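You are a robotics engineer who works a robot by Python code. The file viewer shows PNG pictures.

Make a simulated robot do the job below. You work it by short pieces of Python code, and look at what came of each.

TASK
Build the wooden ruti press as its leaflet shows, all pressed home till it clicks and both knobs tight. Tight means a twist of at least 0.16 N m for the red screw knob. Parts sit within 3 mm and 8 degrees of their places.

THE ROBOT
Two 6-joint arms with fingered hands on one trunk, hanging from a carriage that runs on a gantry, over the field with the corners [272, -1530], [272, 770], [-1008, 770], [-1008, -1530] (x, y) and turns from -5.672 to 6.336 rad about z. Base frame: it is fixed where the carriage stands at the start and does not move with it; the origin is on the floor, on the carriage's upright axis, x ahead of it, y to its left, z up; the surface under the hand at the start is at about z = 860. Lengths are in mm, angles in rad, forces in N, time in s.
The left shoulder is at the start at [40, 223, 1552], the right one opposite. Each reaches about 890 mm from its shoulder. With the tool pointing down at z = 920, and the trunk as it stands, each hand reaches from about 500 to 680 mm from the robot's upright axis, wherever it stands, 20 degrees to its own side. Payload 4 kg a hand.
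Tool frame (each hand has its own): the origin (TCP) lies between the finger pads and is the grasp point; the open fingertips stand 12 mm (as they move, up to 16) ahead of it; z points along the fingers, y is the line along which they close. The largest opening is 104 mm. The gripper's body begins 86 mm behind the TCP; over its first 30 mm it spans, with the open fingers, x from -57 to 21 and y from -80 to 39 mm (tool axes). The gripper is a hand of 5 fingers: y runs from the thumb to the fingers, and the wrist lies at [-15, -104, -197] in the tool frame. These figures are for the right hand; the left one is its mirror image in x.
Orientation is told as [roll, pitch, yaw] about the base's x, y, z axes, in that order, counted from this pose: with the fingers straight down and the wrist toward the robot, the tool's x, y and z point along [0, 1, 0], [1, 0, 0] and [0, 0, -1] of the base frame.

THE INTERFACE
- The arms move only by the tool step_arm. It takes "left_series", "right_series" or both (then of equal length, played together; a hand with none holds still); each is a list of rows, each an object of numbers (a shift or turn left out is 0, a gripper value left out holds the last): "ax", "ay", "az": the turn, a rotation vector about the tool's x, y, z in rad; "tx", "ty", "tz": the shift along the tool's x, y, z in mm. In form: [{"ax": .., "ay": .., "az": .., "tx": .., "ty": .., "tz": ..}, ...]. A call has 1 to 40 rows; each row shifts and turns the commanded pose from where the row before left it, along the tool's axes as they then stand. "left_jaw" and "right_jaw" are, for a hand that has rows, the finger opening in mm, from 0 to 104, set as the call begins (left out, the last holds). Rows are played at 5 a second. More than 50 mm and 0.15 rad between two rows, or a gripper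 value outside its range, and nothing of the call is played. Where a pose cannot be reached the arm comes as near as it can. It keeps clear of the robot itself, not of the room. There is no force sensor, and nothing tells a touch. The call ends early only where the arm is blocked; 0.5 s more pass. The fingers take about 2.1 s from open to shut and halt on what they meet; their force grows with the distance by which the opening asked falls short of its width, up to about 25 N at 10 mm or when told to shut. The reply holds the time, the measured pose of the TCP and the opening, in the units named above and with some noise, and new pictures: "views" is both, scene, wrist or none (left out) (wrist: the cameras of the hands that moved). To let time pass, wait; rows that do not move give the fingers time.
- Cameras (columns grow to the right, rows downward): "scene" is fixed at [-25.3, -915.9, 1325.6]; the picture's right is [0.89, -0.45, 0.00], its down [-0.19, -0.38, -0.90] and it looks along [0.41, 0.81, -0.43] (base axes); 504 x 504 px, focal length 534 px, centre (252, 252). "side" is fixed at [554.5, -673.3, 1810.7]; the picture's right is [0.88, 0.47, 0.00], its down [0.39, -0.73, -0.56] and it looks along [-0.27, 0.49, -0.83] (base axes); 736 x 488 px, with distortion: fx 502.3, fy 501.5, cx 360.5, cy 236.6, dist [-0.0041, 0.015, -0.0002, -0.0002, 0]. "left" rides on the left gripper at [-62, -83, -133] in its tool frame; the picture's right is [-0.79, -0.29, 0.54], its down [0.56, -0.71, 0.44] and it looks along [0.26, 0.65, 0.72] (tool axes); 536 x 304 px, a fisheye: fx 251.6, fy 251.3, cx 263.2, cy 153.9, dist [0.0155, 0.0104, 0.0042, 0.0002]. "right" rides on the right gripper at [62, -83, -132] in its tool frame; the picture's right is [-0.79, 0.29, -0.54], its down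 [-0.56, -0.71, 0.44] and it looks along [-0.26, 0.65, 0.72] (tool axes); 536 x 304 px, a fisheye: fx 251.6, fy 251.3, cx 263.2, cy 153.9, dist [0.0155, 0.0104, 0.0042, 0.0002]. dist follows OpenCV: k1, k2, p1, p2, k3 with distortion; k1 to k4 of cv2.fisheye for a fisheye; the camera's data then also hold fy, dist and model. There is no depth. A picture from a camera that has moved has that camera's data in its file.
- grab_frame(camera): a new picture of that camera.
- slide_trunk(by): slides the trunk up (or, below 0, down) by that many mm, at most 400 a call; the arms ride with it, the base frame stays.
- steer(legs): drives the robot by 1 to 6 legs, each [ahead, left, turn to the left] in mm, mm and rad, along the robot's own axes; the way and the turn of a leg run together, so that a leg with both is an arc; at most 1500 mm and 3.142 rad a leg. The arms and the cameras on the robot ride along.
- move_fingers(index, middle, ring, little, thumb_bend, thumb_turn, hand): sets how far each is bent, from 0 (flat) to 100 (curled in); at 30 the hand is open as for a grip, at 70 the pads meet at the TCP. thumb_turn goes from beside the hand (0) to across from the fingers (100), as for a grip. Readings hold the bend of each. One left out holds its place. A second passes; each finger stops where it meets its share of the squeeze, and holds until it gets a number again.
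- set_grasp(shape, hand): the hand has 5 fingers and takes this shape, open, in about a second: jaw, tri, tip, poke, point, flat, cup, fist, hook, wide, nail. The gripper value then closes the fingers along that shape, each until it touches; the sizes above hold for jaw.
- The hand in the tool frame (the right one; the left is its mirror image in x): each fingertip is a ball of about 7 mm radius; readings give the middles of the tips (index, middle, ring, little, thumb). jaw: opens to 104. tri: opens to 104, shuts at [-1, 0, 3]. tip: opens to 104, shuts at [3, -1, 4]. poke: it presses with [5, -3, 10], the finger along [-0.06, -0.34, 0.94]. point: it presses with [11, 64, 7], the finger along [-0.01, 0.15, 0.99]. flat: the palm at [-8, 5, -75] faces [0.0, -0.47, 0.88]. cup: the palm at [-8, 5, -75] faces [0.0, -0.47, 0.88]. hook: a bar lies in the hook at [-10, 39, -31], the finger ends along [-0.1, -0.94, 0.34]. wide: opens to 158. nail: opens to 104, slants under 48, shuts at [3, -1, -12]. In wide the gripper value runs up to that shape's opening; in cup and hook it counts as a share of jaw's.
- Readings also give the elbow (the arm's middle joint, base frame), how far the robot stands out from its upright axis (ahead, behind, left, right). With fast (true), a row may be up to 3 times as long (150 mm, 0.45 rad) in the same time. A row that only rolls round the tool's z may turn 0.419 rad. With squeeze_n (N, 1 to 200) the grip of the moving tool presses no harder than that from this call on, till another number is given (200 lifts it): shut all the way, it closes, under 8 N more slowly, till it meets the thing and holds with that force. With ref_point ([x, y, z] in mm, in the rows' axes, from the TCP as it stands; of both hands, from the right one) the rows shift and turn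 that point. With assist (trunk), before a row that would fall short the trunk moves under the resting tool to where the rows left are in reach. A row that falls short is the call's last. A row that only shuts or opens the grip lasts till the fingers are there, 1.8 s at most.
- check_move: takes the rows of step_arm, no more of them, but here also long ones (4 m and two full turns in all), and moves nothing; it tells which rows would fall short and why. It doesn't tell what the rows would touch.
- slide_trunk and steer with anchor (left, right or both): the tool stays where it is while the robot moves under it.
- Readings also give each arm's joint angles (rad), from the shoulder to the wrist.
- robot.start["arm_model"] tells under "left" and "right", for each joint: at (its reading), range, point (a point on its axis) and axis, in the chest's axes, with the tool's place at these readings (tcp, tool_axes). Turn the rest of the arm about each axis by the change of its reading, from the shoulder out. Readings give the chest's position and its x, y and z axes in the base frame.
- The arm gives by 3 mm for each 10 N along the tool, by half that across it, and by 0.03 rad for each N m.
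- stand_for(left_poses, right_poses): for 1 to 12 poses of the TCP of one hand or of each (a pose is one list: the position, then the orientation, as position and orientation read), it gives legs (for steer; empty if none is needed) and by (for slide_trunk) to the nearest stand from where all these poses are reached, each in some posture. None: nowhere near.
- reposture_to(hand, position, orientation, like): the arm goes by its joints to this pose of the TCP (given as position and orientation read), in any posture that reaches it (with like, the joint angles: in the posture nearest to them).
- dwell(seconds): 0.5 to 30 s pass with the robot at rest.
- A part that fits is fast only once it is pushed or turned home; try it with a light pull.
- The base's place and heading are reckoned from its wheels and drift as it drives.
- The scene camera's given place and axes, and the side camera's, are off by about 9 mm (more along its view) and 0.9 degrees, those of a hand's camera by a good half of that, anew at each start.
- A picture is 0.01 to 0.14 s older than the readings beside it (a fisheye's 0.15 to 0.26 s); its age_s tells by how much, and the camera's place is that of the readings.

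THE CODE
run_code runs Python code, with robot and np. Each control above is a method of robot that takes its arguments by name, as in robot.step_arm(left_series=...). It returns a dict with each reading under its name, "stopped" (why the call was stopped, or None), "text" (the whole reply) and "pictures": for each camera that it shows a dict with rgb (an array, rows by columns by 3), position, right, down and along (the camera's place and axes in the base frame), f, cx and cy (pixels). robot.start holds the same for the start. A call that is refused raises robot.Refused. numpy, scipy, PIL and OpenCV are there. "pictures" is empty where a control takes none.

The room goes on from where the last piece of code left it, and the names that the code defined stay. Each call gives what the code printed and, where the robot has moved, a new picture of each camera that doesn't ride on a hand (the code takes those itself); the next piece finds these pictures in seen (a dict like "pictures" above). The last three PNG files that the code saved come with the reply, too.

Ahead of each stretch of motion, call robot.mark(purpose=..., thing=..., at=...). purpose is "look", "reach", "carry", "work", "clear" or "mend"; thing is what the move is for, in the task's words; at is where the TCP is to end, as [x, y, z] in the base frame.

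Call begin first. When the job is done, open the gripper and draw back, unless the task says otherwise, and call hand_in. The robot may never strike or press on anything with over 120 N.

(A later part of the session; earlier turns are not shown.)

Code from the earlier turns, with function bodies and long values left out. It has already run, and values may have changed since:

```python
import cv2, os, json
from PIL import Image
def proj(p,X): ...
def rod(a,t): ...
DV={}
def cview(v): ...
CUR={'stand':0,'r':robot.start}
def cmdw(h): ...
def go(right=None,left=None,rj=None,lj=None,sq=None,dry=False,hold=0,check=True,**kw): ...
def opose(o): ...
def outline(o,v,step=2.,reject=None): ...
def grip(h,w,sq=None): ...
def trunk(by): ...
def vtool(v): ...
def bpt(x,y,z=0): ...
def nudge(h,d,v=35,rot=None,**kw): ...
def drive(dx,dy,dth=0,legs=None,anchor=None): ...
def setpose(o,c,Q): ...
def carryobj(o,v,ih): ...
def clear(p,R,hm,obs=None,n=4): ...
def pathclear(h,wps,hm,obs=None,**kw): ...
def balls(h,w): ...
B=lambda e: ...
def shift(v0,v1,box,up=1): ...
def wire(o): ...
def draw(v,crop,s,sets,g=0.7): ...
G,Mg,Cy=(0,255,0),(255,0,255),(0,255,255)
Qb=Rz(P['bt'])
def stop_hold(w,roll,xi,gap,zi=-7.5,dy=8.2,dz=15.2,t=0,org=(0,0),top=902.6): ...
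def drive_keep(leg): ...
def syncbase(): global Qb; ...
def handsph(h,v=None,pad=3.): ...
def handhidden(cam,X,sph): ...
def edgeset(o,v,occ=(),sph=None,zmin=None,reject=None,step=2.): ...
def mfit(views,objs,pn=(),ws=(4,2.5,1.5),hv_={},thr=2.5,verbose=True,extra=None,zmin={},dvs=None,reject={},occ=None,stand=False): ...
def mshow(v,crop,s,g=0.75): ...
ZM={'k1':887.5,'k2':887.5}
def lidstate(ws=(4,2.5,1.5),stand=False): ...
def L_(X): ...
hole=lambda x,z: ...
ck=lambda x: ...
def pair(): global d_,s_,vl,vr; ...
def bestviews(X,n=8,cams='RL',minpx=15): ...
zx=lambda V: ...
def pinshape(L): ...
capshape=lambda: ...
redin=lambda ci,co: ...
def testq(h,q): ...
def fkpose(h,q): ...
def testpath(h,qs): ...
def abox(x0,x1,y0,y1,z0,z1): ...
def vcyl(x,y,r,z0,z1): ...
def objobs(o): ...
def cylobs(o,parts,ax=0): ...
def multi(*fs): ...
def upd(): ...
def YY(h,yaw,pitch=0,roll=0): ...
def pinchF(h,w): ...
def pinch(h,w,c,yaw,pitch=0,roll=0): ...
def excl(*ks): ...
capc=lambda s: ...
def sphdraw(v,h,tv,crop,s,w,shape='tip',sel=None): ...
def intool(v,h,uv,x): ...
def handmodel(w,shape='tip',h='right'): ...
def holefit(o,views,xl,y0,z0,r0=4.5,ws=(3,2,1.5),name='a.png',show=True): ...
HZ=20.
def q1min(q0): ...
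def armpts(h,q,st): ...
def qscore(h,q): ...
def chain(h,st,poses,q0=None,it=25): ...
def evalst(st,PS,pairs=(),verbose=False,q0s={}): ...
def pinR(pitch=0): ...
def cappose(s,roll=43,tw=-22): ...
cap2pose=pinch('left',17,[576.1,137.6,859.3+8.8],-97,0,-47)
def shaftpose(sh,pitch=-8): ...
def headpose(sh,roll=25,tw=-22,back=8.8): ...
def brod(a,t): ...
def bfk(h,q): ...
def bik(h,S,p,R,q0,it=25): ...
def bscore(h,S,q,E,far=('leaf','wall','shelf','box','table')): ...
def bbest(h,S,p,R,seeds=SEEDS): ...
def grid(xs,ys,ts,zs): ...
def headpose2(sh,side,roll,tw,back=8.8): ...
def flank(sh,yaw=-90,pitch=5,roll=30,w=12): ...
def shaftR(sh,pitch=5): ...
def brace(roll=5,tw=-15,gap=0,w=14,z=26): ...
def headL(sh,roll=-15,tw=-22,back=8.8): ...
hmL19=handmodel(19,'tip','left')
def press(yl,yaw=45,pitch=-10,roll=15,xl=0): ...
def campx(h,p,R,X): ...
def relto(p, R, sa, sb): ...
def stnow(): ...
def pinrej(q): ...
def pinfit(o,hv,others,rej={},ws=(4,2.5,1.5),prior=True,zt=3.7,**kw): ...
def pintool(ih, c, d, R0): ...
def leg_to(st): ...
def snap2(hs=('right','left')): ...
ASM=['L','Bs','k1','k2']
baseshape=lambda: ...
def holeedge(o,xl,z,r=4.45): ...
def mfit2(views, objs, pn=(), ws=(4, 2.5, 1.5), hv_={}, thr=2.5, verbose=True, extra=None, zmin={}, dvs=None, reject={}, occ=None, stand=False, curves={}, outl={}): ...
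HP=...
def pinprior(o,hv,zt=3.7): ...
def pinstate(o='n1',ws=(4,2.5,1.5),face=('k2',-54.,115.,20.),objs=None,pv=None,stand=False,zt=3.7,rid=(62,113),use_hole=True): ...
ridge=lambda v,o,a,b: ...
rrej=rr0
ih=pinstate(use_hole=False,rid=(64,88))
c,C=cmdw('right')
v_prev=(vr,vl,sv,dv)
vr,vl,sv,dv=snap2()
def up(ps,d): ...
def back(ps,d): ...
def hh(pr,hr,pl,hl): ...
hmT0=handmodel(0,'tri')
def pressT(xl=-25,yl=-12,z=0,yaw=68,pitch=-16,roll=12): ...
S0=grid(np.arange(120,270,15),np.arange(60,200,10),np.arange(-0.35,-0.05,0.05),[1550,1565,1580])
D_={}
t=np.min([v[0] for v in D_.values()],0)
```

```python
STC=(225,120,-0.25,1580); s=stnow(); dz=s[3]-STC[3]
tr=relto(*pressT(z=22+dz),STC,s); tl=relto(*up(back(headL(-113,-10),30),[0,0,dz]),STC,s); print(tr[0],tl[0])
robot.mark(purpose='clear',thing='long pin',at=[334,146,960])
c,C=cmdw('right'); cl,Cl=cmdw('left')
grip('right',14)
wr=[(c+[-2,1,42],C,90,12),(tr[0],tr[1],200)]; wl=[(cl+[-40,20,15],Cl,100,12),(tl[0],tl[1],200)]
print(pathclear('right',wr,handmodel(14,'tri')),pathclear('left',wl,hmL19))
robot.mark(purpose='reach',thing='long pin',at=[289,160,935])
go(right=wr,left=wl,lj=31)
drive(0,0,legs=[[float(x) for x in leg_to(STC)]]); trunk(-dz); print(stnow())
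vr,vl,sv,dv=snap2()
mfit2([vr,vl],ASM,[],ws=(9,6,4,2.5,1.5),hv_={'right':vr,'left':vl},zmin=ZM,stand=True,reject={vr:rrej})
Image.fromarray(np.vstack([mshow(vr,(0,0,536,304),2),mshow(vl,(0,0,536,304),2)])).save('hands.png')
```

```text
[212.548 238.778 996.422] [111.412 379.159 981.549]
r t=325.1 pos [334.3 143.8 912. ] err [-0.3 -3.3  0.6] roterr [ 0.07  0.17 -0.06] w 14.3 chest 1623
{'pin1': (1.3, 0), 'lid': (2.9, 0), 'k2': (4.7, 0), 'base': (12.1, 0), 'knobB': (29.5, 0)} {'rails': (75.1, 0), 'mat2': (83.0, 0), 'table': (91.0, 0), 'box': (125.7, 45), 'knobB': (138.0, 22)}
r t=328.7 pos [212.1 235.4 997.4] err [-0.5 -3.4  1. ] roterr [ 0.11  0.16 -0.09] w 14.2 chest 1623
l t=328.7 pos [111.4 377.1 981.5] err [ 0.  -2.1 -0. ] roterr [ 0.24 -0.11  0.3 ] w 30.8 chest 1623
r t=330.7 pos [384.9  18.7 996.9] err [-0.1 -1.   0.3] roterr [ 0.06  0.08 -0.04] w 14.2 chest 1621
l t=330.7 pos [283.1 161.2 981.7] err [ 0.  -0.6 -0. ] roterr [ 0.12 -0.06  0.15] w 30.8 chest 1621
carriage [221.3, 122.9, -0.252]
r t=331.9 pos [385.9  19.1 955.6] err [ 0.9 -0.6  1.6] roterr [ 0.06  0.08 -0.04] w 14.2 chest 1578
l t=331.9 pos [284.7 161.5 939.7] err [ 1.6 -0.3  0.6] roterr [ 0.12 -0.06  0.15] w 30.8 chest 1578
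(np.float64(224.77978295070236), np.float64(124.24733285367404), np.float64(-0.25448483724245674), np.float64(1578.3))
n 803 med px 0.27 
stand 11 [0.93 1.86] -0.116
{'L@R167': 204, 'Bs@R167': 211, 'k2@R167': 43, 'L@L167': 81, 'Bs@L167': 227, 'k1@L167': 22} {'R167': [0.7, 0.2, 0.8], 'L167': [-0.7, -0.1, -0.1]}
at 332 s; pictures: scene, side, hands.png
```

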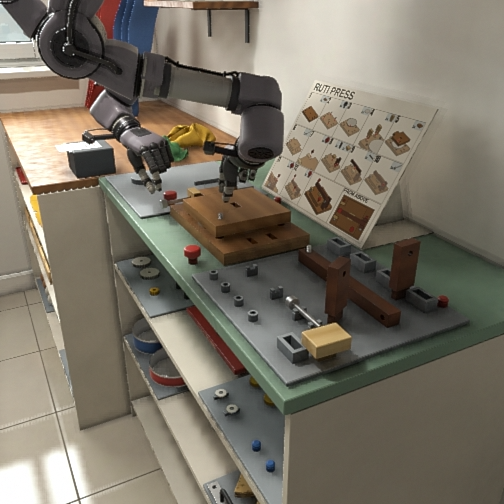

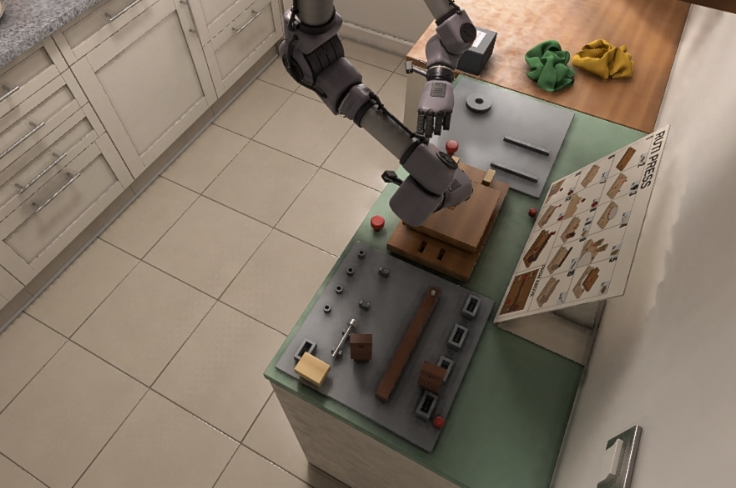

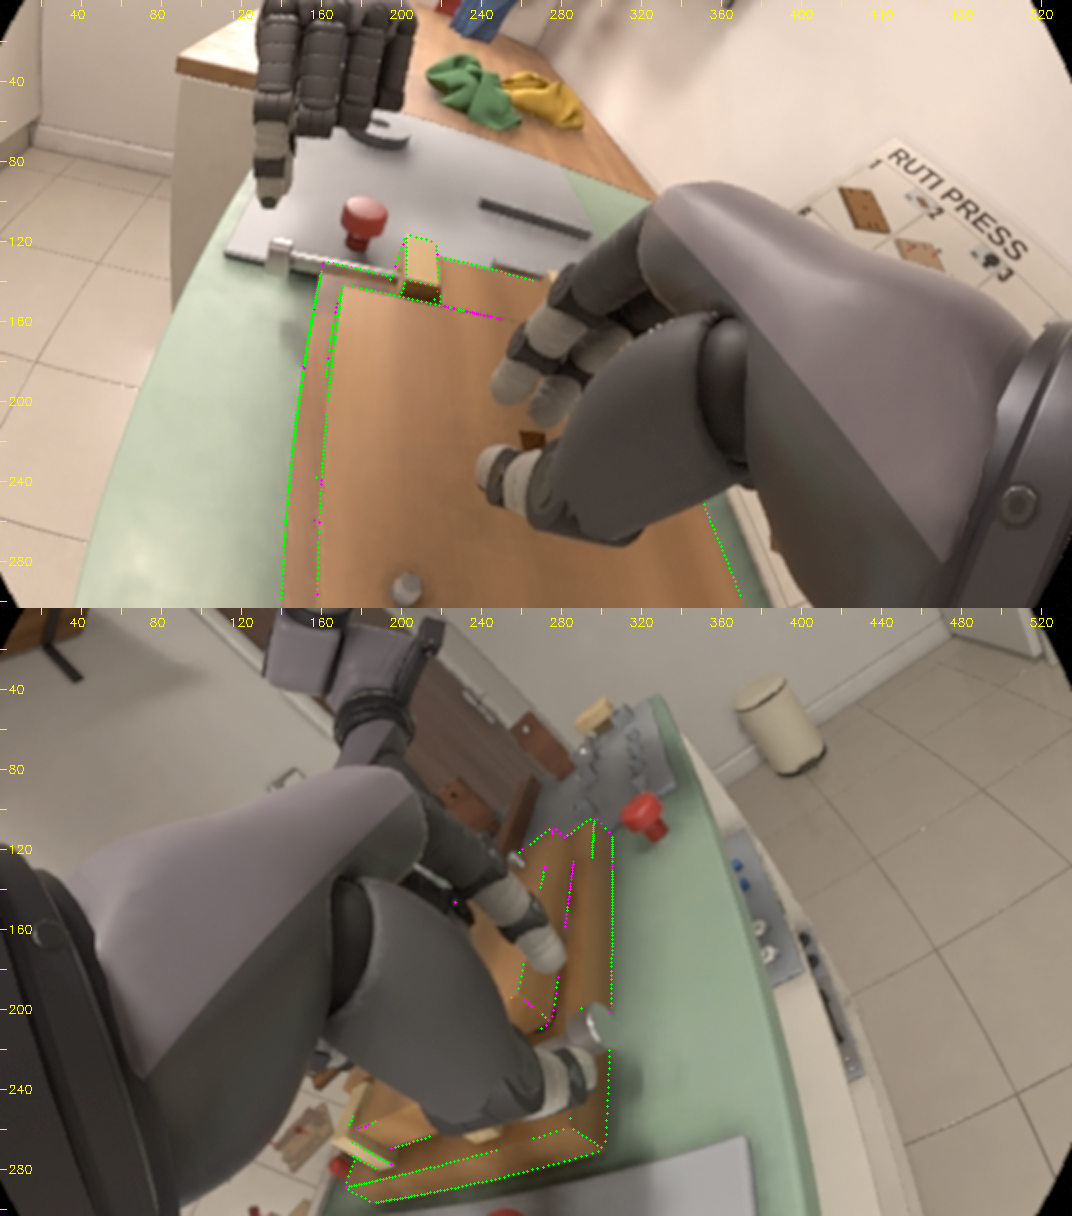

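```python
def handmask(h,w):
    # polygon of the hand in its own camera, for an opening w (small openings)
    k=np.clip((w-3)/28,0,1.5); Hp=HP.copy(); Hp[:3,1]-=8*k; Hp[-5:,1]+=13*k; Hp[-5:,0]-=5*k; Hp[-6,1]+=8*k; Hp[0]=(Hp[0][0]+4*k,Hp[0][1])
    if h=='left': Hp=np.c_[531-Hp[:,0],Hp[:,1]-11].astype(np.float32)
    return lambda q:cv2.pointPolygonTest(Hp,(float(q[0]),float(q[1])),True)>-1.5
def rejs(): r=CUR['r']; return {vr:handmask('right',r['right_gripper_width']),vl:handmask('left',r['left_gripper_width'])}
def asmfit(pn=(),ws=(4,2.5,1.5),outl={},stand=False,objs=None,views=None,extra=None,verbose=True,curves={}):
    mfit2(views or [vr,vl],objs or ASM,list(pn),ws=ws,hv_={'right':vr,'left':vl},zmin=ZM,stand=stand,reject=rejs(),outl=outl,extra=extra,verbose=verbose,curves=curves)
def pinhead(o='n1',ws=(4,2.5,1.5),face=(-54.,115.,20.),views=None):
    def ex(): c,Q=opose(o); a=(c-bpt(*face))@Qb; d=Qb.T@Q[:,0]; m=a-d*a[0]/d[0]; return np.array([m[1]/0.3,(m[2]+0.4)/0.3,d[1]/0.008,d[2]/0.008])
    asmfit([o+'.'+k for k in 'xyztb'],ws,outl={v:[o] for v in views or (vr,vl)},extra=ex); c,Q=opose(o); s=((c-bpt(*face))@Qb).round(2); print('shoulder',s,'left err',(vtool(vl)[0]-cmdw('left')[0]).round(1),'right err',(vtool(vr)[0]-cmdw('right')[0]).round(1)); return s
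def pshow2(o='n1',hw=60,s=7):
    ims=[]
    for v in (vr,vl):
        u=proj(cview(v),opose(o)[0]); x0=int(np.clip(u[0]-hw,0,536-2*hw)); y0=int(np.clip(u[1]-hw,0,304-2*hw)); ims.append(draw(v,(x0,y0,x0+2*hw,y0+2*hw),s,[(outline(o,v,step=3)()[0],G)]))
    Image.fromarray(np.hstack(ims)).save('a.png')
s=pinhead(); pshow2()
tg=headL(-54+s[0],-10); tg=up(tg,[0,s[1],s[2]]); print(tg[0],cmdw('left')[0],pathclear('left',[tg],handmodel(31,'tip','left')))
```

```text
n 893 med px 0.26 n1.x=297.5(0.15) n1.y=144.1(0.16) n1.z=905.3(0.14) n1.t=0.0264(0.004) n1.b=-0.0265(0.0036)
{'L@R167': 201, 'Bs@R167': 211, 'k2@R167': 43, 'n1@R167': 72, 'L@L167': 56, 'Bs@L167': 228, 'k1@L167': 48, 'n1@L167': 13} {'R167': [0.7, 0.2, 0.8], 'L167': [-0.8, -0.0, -0.2]}
shoulder [-58.27  -0.66  -1.88] left err [ 0.2 -0.9  0.1] right err [ 0.5 -1.2  0.9]
[291.133 146.481 909.909] [282.359 163.135 939.115] {'pin1': (5.3, 42), 'base': (21.3, 57), 'mat2': (23.0, 57), 'table': (29.5, 59), 'lid': (30.0, 57)}
at 332 s; pictures: a.png
```

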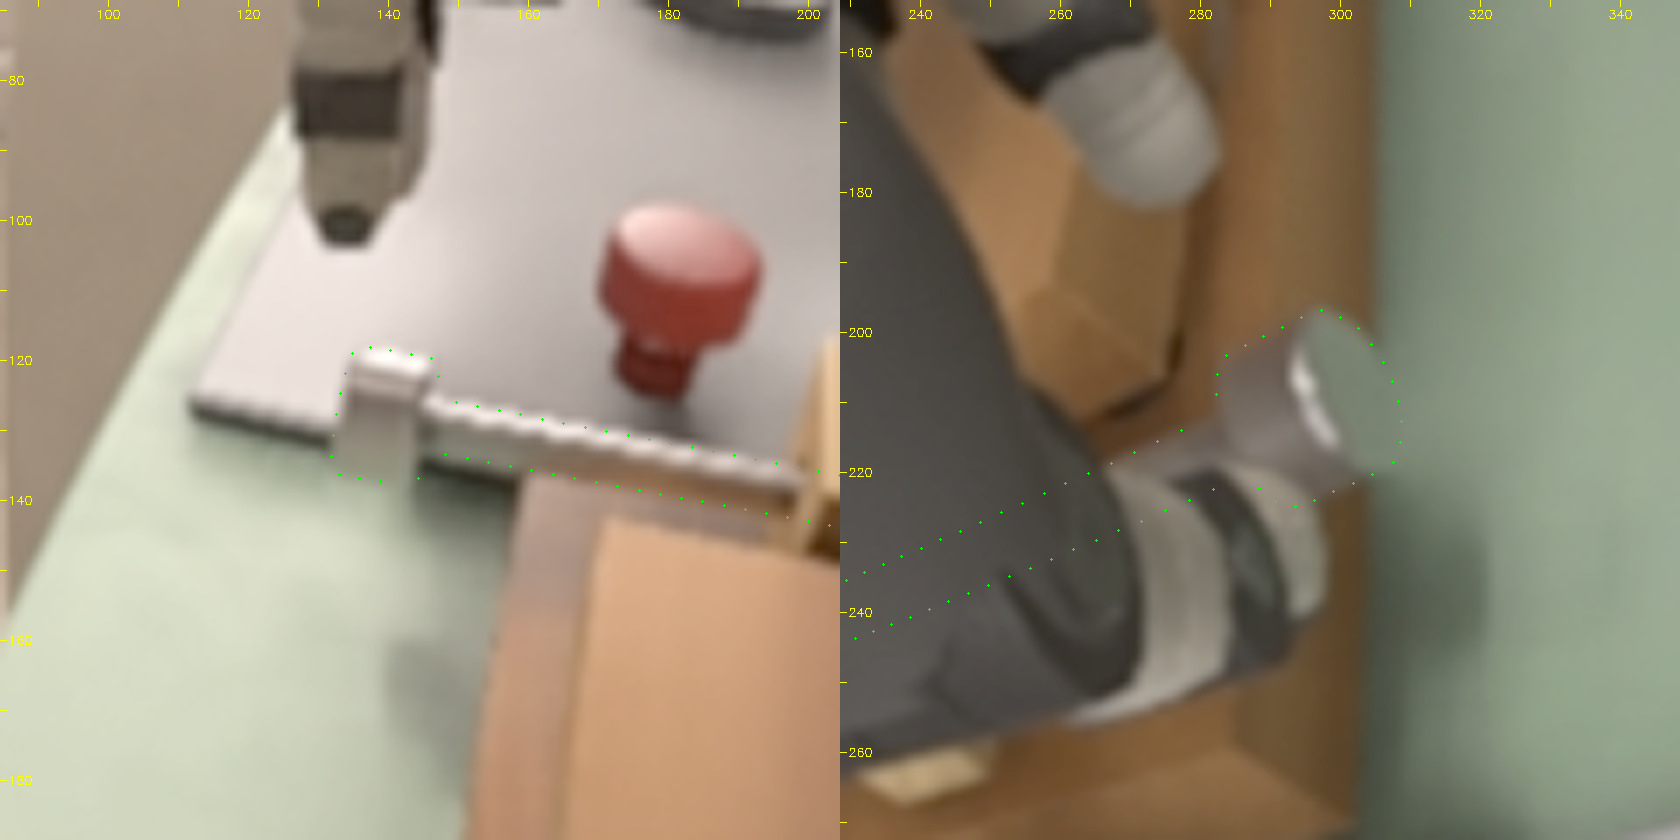

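```python
robot.mark(purpose='reach',thing='long pin',at=tg[0].round().tolist())
e=vtool(vl)[0]-cmdw('left')[0]
go(left=[(tg[0]+[0,0.5,0.3],tg[1],45)],right=[(*pressT(z=10),30)],rj=0,sq=200)
vr,vl,sv,dv=snap2(); s=pinhead()
p,R=vtool(vl); c,Q=opose('n1'); T_=np.array(CUR['r']['left_fingertips'])[[0,4]]
print('tips rel. shoulder (pin axes)',((p+T_@R.T-c)@Q).round(1),((p+balls('left',31)@R.T-c)@Q).round(1))
pshow2()
```

```text
r t=334.0 pos [387.2  19.4 942.3] err [-0.1  0.3  0.5] roterr [ 0.08  0.24 -0.26] w 0.0 chest 1578
l t=334.0 pos [291.4 147.7 911.1] err [0.3 0.7 0.9] roterr [0.27 0.   0.23] w 30.8 chest 1578
n 936 med px 0.28 n1.x=296.6(0.17) n1.y=143.1(0.43) n1.z=903.8(0.32) n1.t=0.0418(0.0064) n1.b=-0.0517(0.0051)
{'L@R168': 235, 'Bs@R168': 225, 'k2@R168': 43, 'n1@R168': 70, 'L@L168': 63, 'Bs@L168': 213, 'k1@L168': 42, 'k2@L168': 19, 'n1@L168': 5} {'R168': [0.8, 0.8, 1.1], 'L168': [0.8, -1.5, -0.6]}
shoulder [-59.16  -1.59  -3.47] left err [ 0.5  0.8 -0.4] right err [ 0.6 -0.8  0.1]
tips rel. shoulder (pin axes) [[ -6.8 -17.7  11.4]
 [ -7.7  24.   -5.4]] [[ -6.9 -18.8  10.5]
 [ -8.2  24.2  -7.1]]
at 334 s; pictures: scene, side, a.png
```

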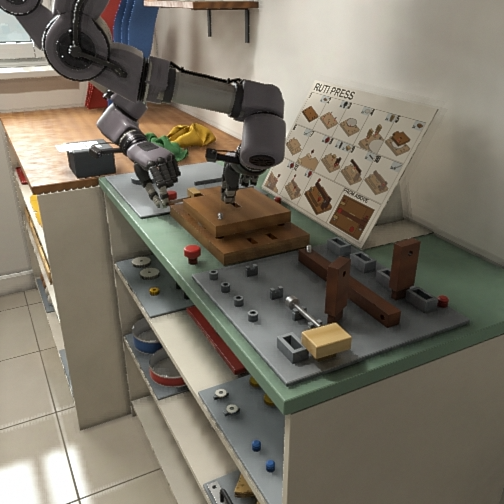

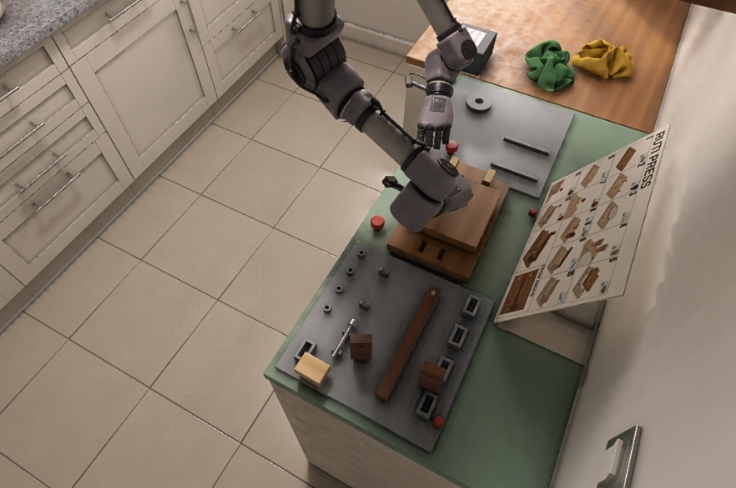

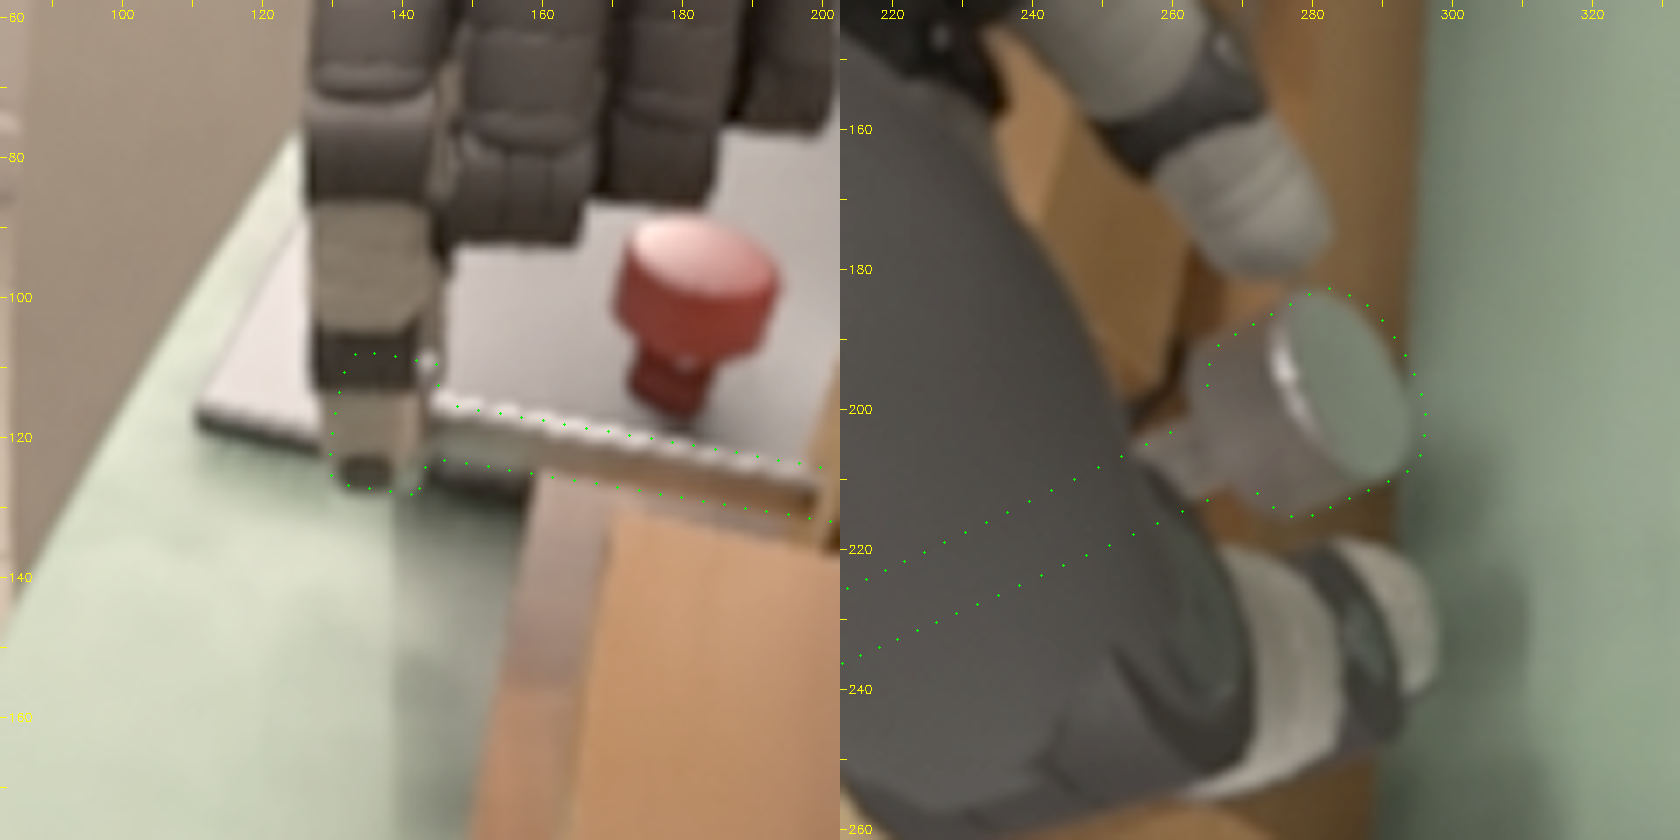

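```python
setpose('n1',bpt(-54-58.3,115-0.66,HZ-1.9),Qb@rod([0,1,0],-0.025))
robot.mark(purpose='work',thing='long pin',at=[349,146,911])
c,C=cmdw('left'); go(left=[(c+[0,-1.3,-0.3],C,5)],lj=0,sq=200,hold=3)
v0=snap2(); c,C=cmdw('left')
go(left=[(c+Qb@[15,0.3,1.3],C,25),(c+Qb@[37,0.4,1.7],C,18)])
vr,vl,sv,dv=snap2(); setpose('n1',bpt(-54-21.3,115,HZ-0.5),Qb)
print('right view: lid',shift(v0[0],vr,(150,190,230,290)),'cheek',shift(v0[0],vr,(205,104,225,145)),'base edge',shift(v0[0],vr,(140,150,175,200)))
print('head in hand',shift(v0[1],vl,(270,183,296,212)))
asmfit(ws=(3,2,1.5)); print('left err',(vtool(vl)[0]-cmdw('left')[0]).round(1)); pshow2()
```

```text
l t=336.0 pos [292.7 147.2 909.2] err [ 1.6  1.5 -0.7] roterr [0.32 0.07 0.38] w 14.9 chest 1578
l t=338.3 pos [327.9 147.5 911.9] err [-0.2  1.   0.3] roterr [0.39 0.03 0.35] w 15.0 chest 1578
right view: lid [ 0.04  0.07  0.75 19.7 ] cheek [-0.17 -0.01  1.3  -7.91] base edge [ 0.36  1.76  0.37 63.7 ]
head in hand [ 0.26 -0.1   0.69 25.68]
n 972 med px 0.24 
{'L@R170': 253, 'Bs@R170': 216, 'k2@R170': 42, 'L@L170': 102, 'Bs@L170': 293, 'k1@L170': 54} {'R170': [0.3, 1.2, 0.6], 'L170': [-0.1, -0.2, -0.5]}
left err [-1.3  1.2 -0.4]
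at 338 s; pictures: scene, side, a.png
```

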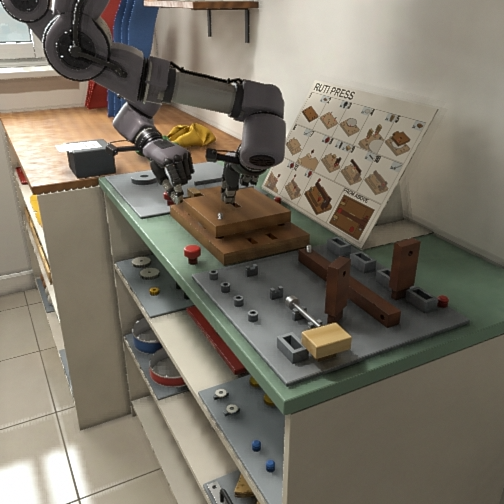

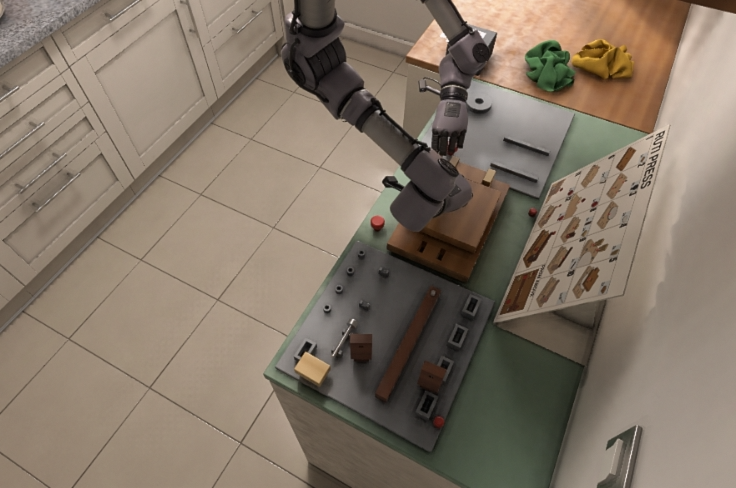

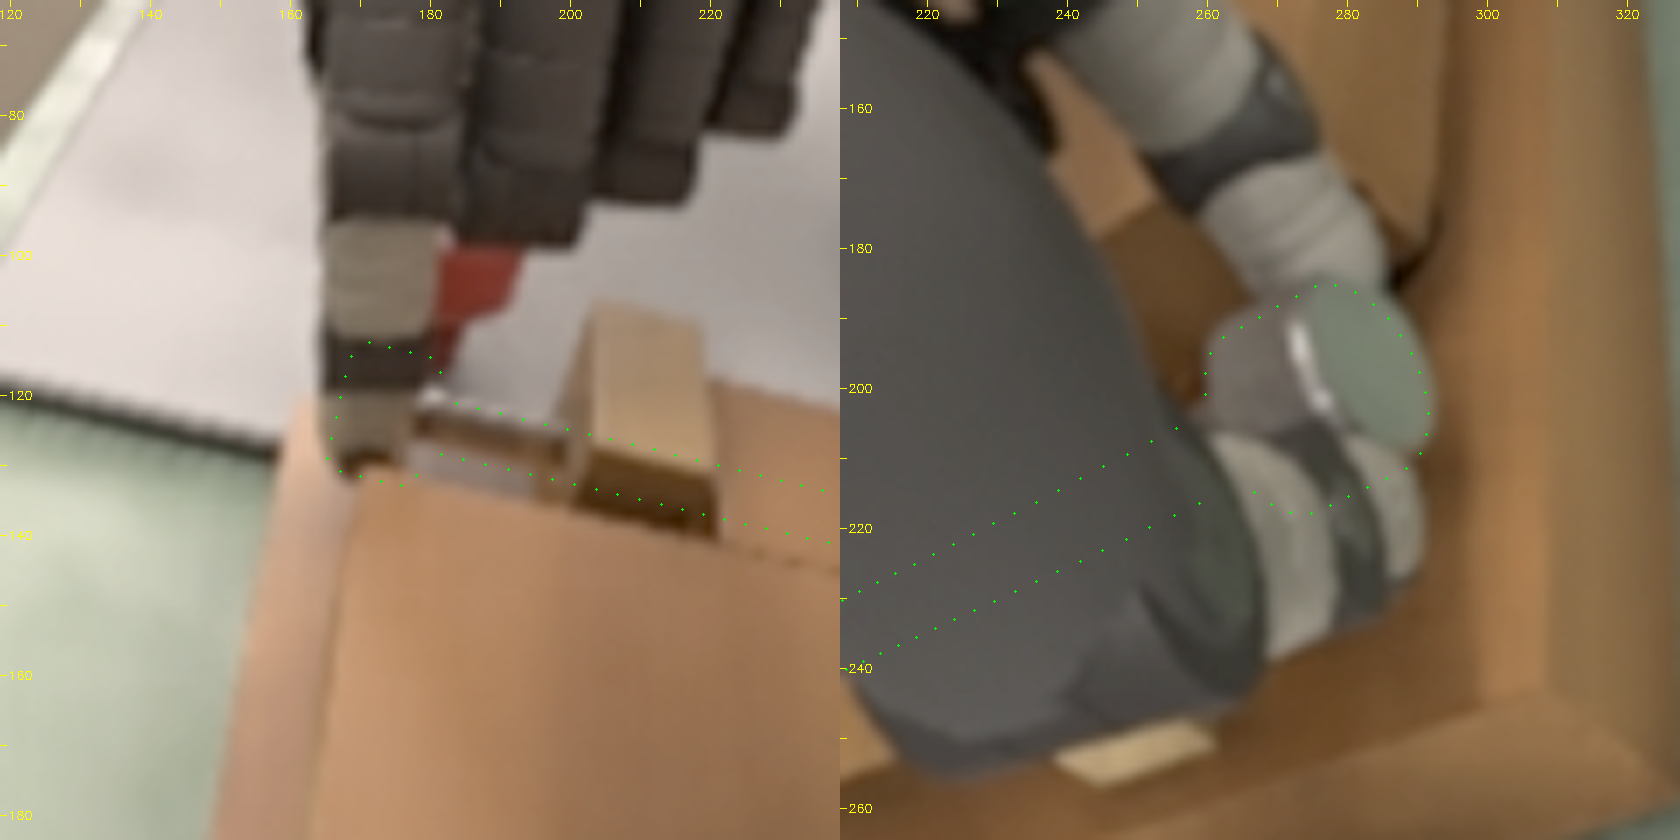

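```python
c,C=cmdw('left'); cr,Cr=cmdw('right'); v0=(vr,vl,sv,dv)
go(left=[(c+Qb@[8,0,0.1],C,8),(c+Qb@[21.5,0,0.2],C,14)],right=[(cr+[0,0,-21],Cr,22)])
def headstate(prev=None):
    global vr,vl,sv,dv
    vr,vl,sv,dv=snap2(); 
    asmfit(ws=(4,2.5,1.5),verbose=False); p,R=vtool(vl)
    def ex(): c,Q=opose('n1'); return np.array([0.])
    ihL=globals().get('ih_head'); 
    if ihL is not None: c_=p+R@ihL; s=((c_-bpt(-54,115,HZ))@Qb); setpose('n1',bpt(-54+min(s[0],0),115,HZ-0.3),Qb); print('by hand',s.round(2))
    asmfit(['n1.x','n1.y','n1.z'],(2.5,1.5),outl={vl:['n1']},extra=lambda:(((opose('n1')[0]-bpt(-54,115,HZ-0.3))@Qb)[1:]/0.25),verbose=False)
    s=((opose('n1')[0]-bpt(-54,115,HZ))@Qb).round(2); print('shoulder',s,'left err',(vtool(vl)[0]-cmdw('left')[0]).round(1),'right err',(vtool(vr)[0]-cmdw('right')[0]).round(1),'DV',DV[vl][:3].round(1),DV[vr][:3].round(1))
    if prev: print('scene shift',shift(prev[2],sv,(165,200,200,235)),shift(prev[2],sv,(215,240,300,268)),'head in hand',shift(prev[1],vl,(270,183,296,206)))
    pshow2(); return s
p,R=vtool(vl); ih_head=(opose('n1')[0]-p)@R
mask0=handmask
def handmask(h,w):
    f=mask0(h,w)
    if h=='left' and HEADVIS: return lambda q:f(q) and not(260<q[0]<297 and 186<q[1]<204) or (q[0]<286 and q[1]<188 and f(q))
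    return f
HEADVIS=True
s=headstate(v0)
```

```text
r t=340.9 pos [388.6  19.9 930.1] err [1.3 0.8 9.3] roterr [ 0.45 -0.39 -0.16] w 0.0 chest 1578
l t=340.9 pos [349.1 149.5 911.8] err [-0.5  2.7 -0. ] roterr [0.27 0.   0.35] w 15.0 chest 1578
by hand [ 0.52  0.7  -0.95]
shoulder [-0.65 -0.09 -0.15] left err [-1.   1.9 -1. ] right err [0.7 1.4 8.8] DV [ 0.2 -1.6 -0.4] [ 0.6  1.  -0.4]
scene shift [0.06 0.04 0.95 4.19] [0.04 0.01 0.98 1.47] head in hand [-0.02  0.03  0.98 14.03]
at 341 s; pictures: scene, side, a.png
```

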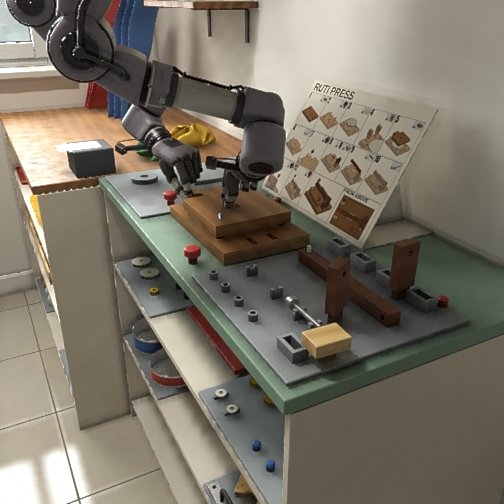

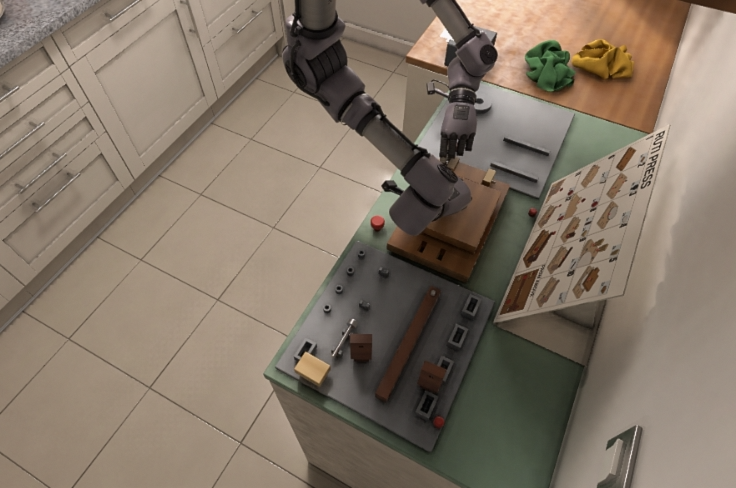

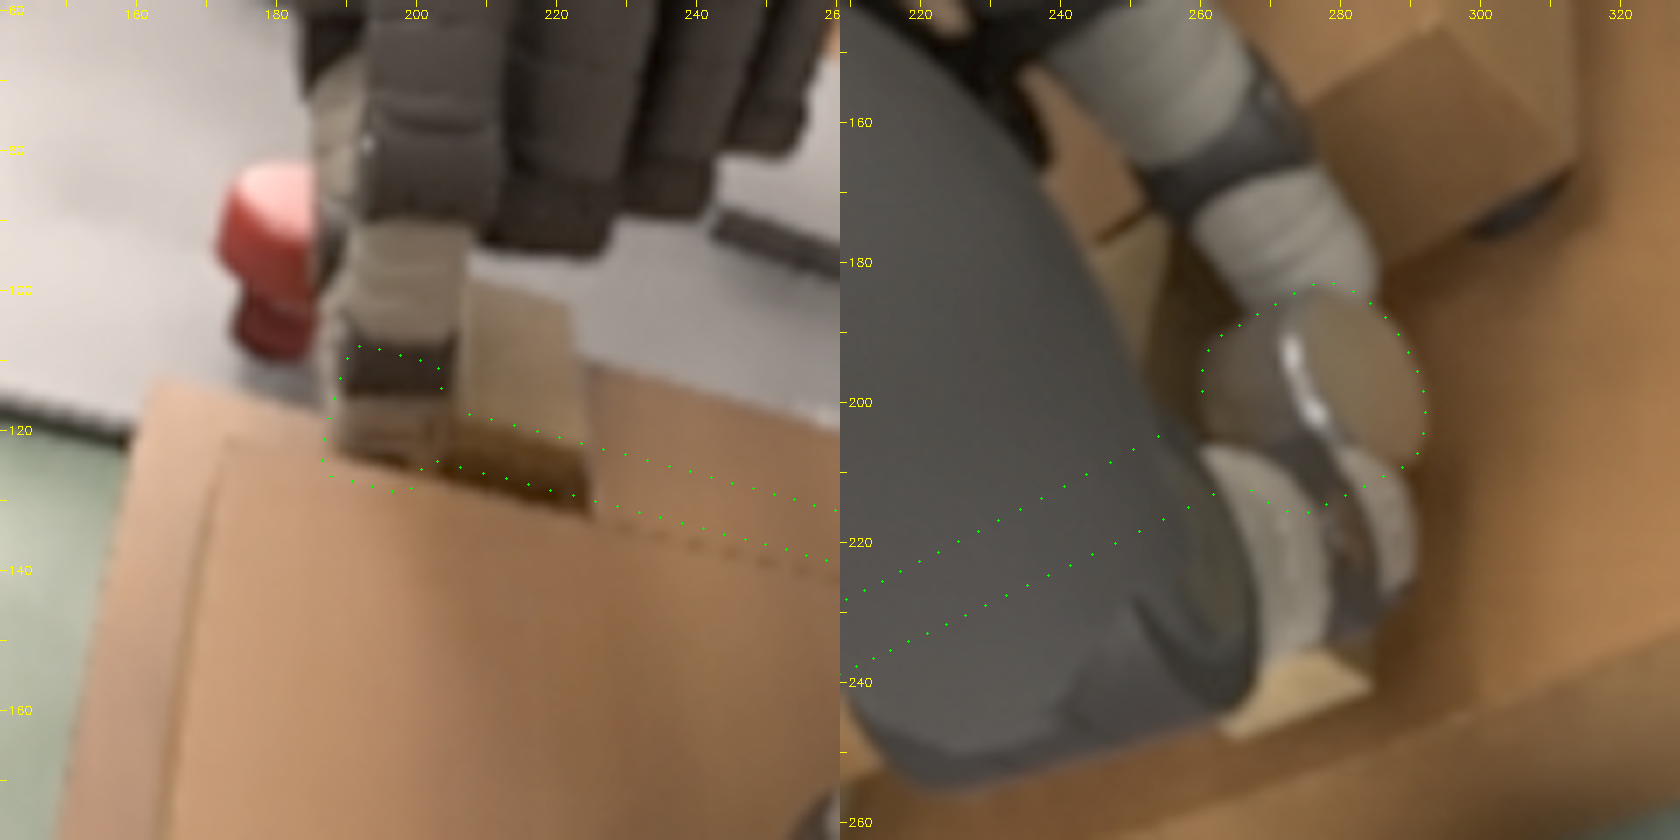

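```python
v0=(vr,vl,sv,dv); nudge('left',Qb@[7.5,0,0],9,hold=1)
s=headstate(v0)
print('tip seen from side', shift(v0[3],dv,(484,168,504,188)))
Image.fromarray(np.hstack([draw(v0[3],(475,160,515,200),15,[]),draw(dv,(475,160,515,200),15,[(outline('n1',dv,step=1.5)()[0],G),(wire('k1'),Mg)])])).save('b.png')
```

```text
l t=342.2 pos [351.6 148.8 912.2] err [-5.5  1.9  0.4] roterr [0.23 0.47 0.08] w 15.0 chest 1580
by hand [ 3.03  0.14 -0.5 ]
shoulder [ 0.78 -0.21  0.  ] left err [-5.9  1.3 -0.6] right err [0.7 1.8 8.7] DV [ 1.4 -1.1 -0.4] [ 0.8  1.6 -0.3]
scene shift [ 0.03  0.03  1.04 -5.33] [0.06 0.03 0.97 1.12] head in hand [ 1.34 -0.52  0.98  0.99]
tip seen from side [ 0.04  0.    1.01 -0.88]
at 342 s; pictures: scene, side, a.png, b.png
```

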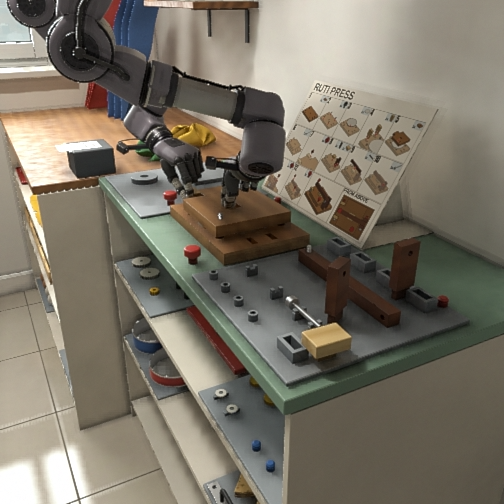

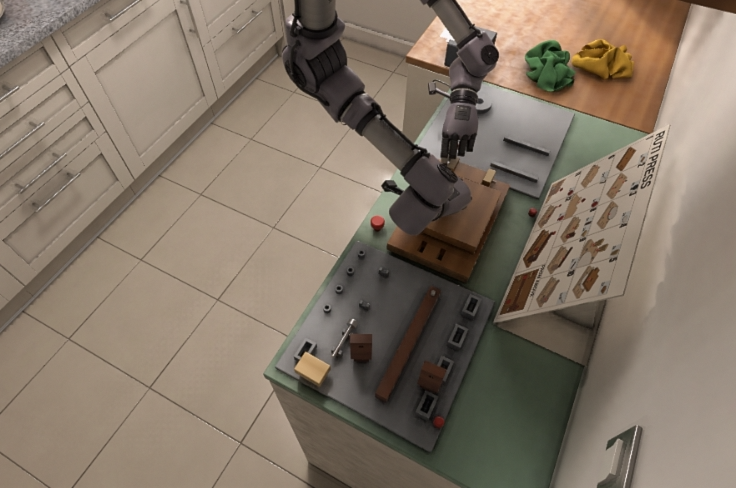

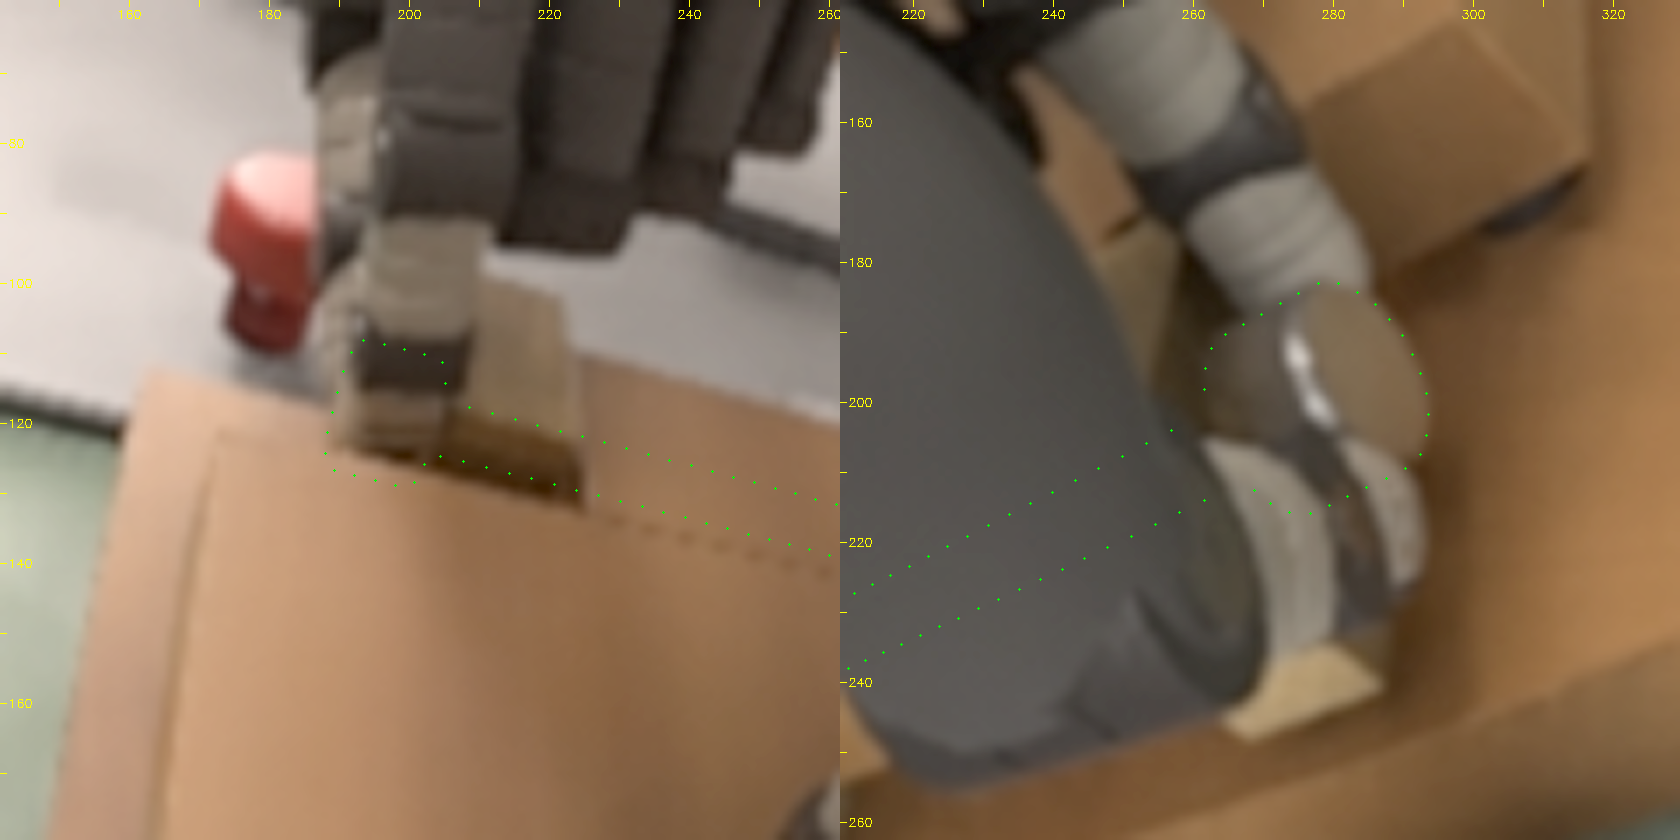

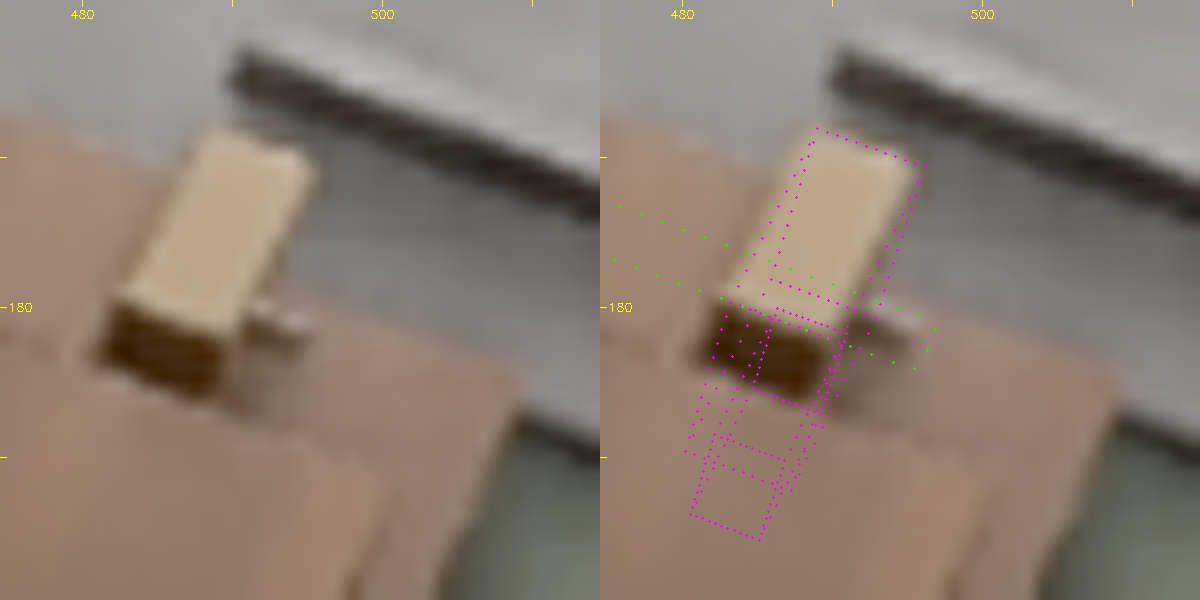

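```python
v0=(vr,vl,sv,dv); nudge('left',Qb@[-11.5,0,0],12)
s=headstate(v0)
Image.fromarray(np.hstack([draw(v0[3],(475,160,515,200),15,[]),draw(dv,(475,160,515,200),15,[])])).save('b.png')
```

```text
l t=343.7 pos [346.1 148.3 911.1] err [ 0.5  1.6 -0.7] roterr [ 0.06 -0.1   0.2 ] w 15.0 chest 1580
by hand [-2.07 -0.25 -0.21]
shoulder [-3.35 -0.43  0.46] left err [ 0.5  0.9 -0.4] right err [0.8 1.3 8.8] DV [ 2.  -1.8 -0.5] [ 0.7  1.  -0.3]
scene shift [0.05 0.02 0.95 6.83] [ 0.02  0.04  1.02 -0.83] head in hand [-1.27  1.33  0.92  3.57]
at 344 s; pictures: scene, side, a.png, b.png
```

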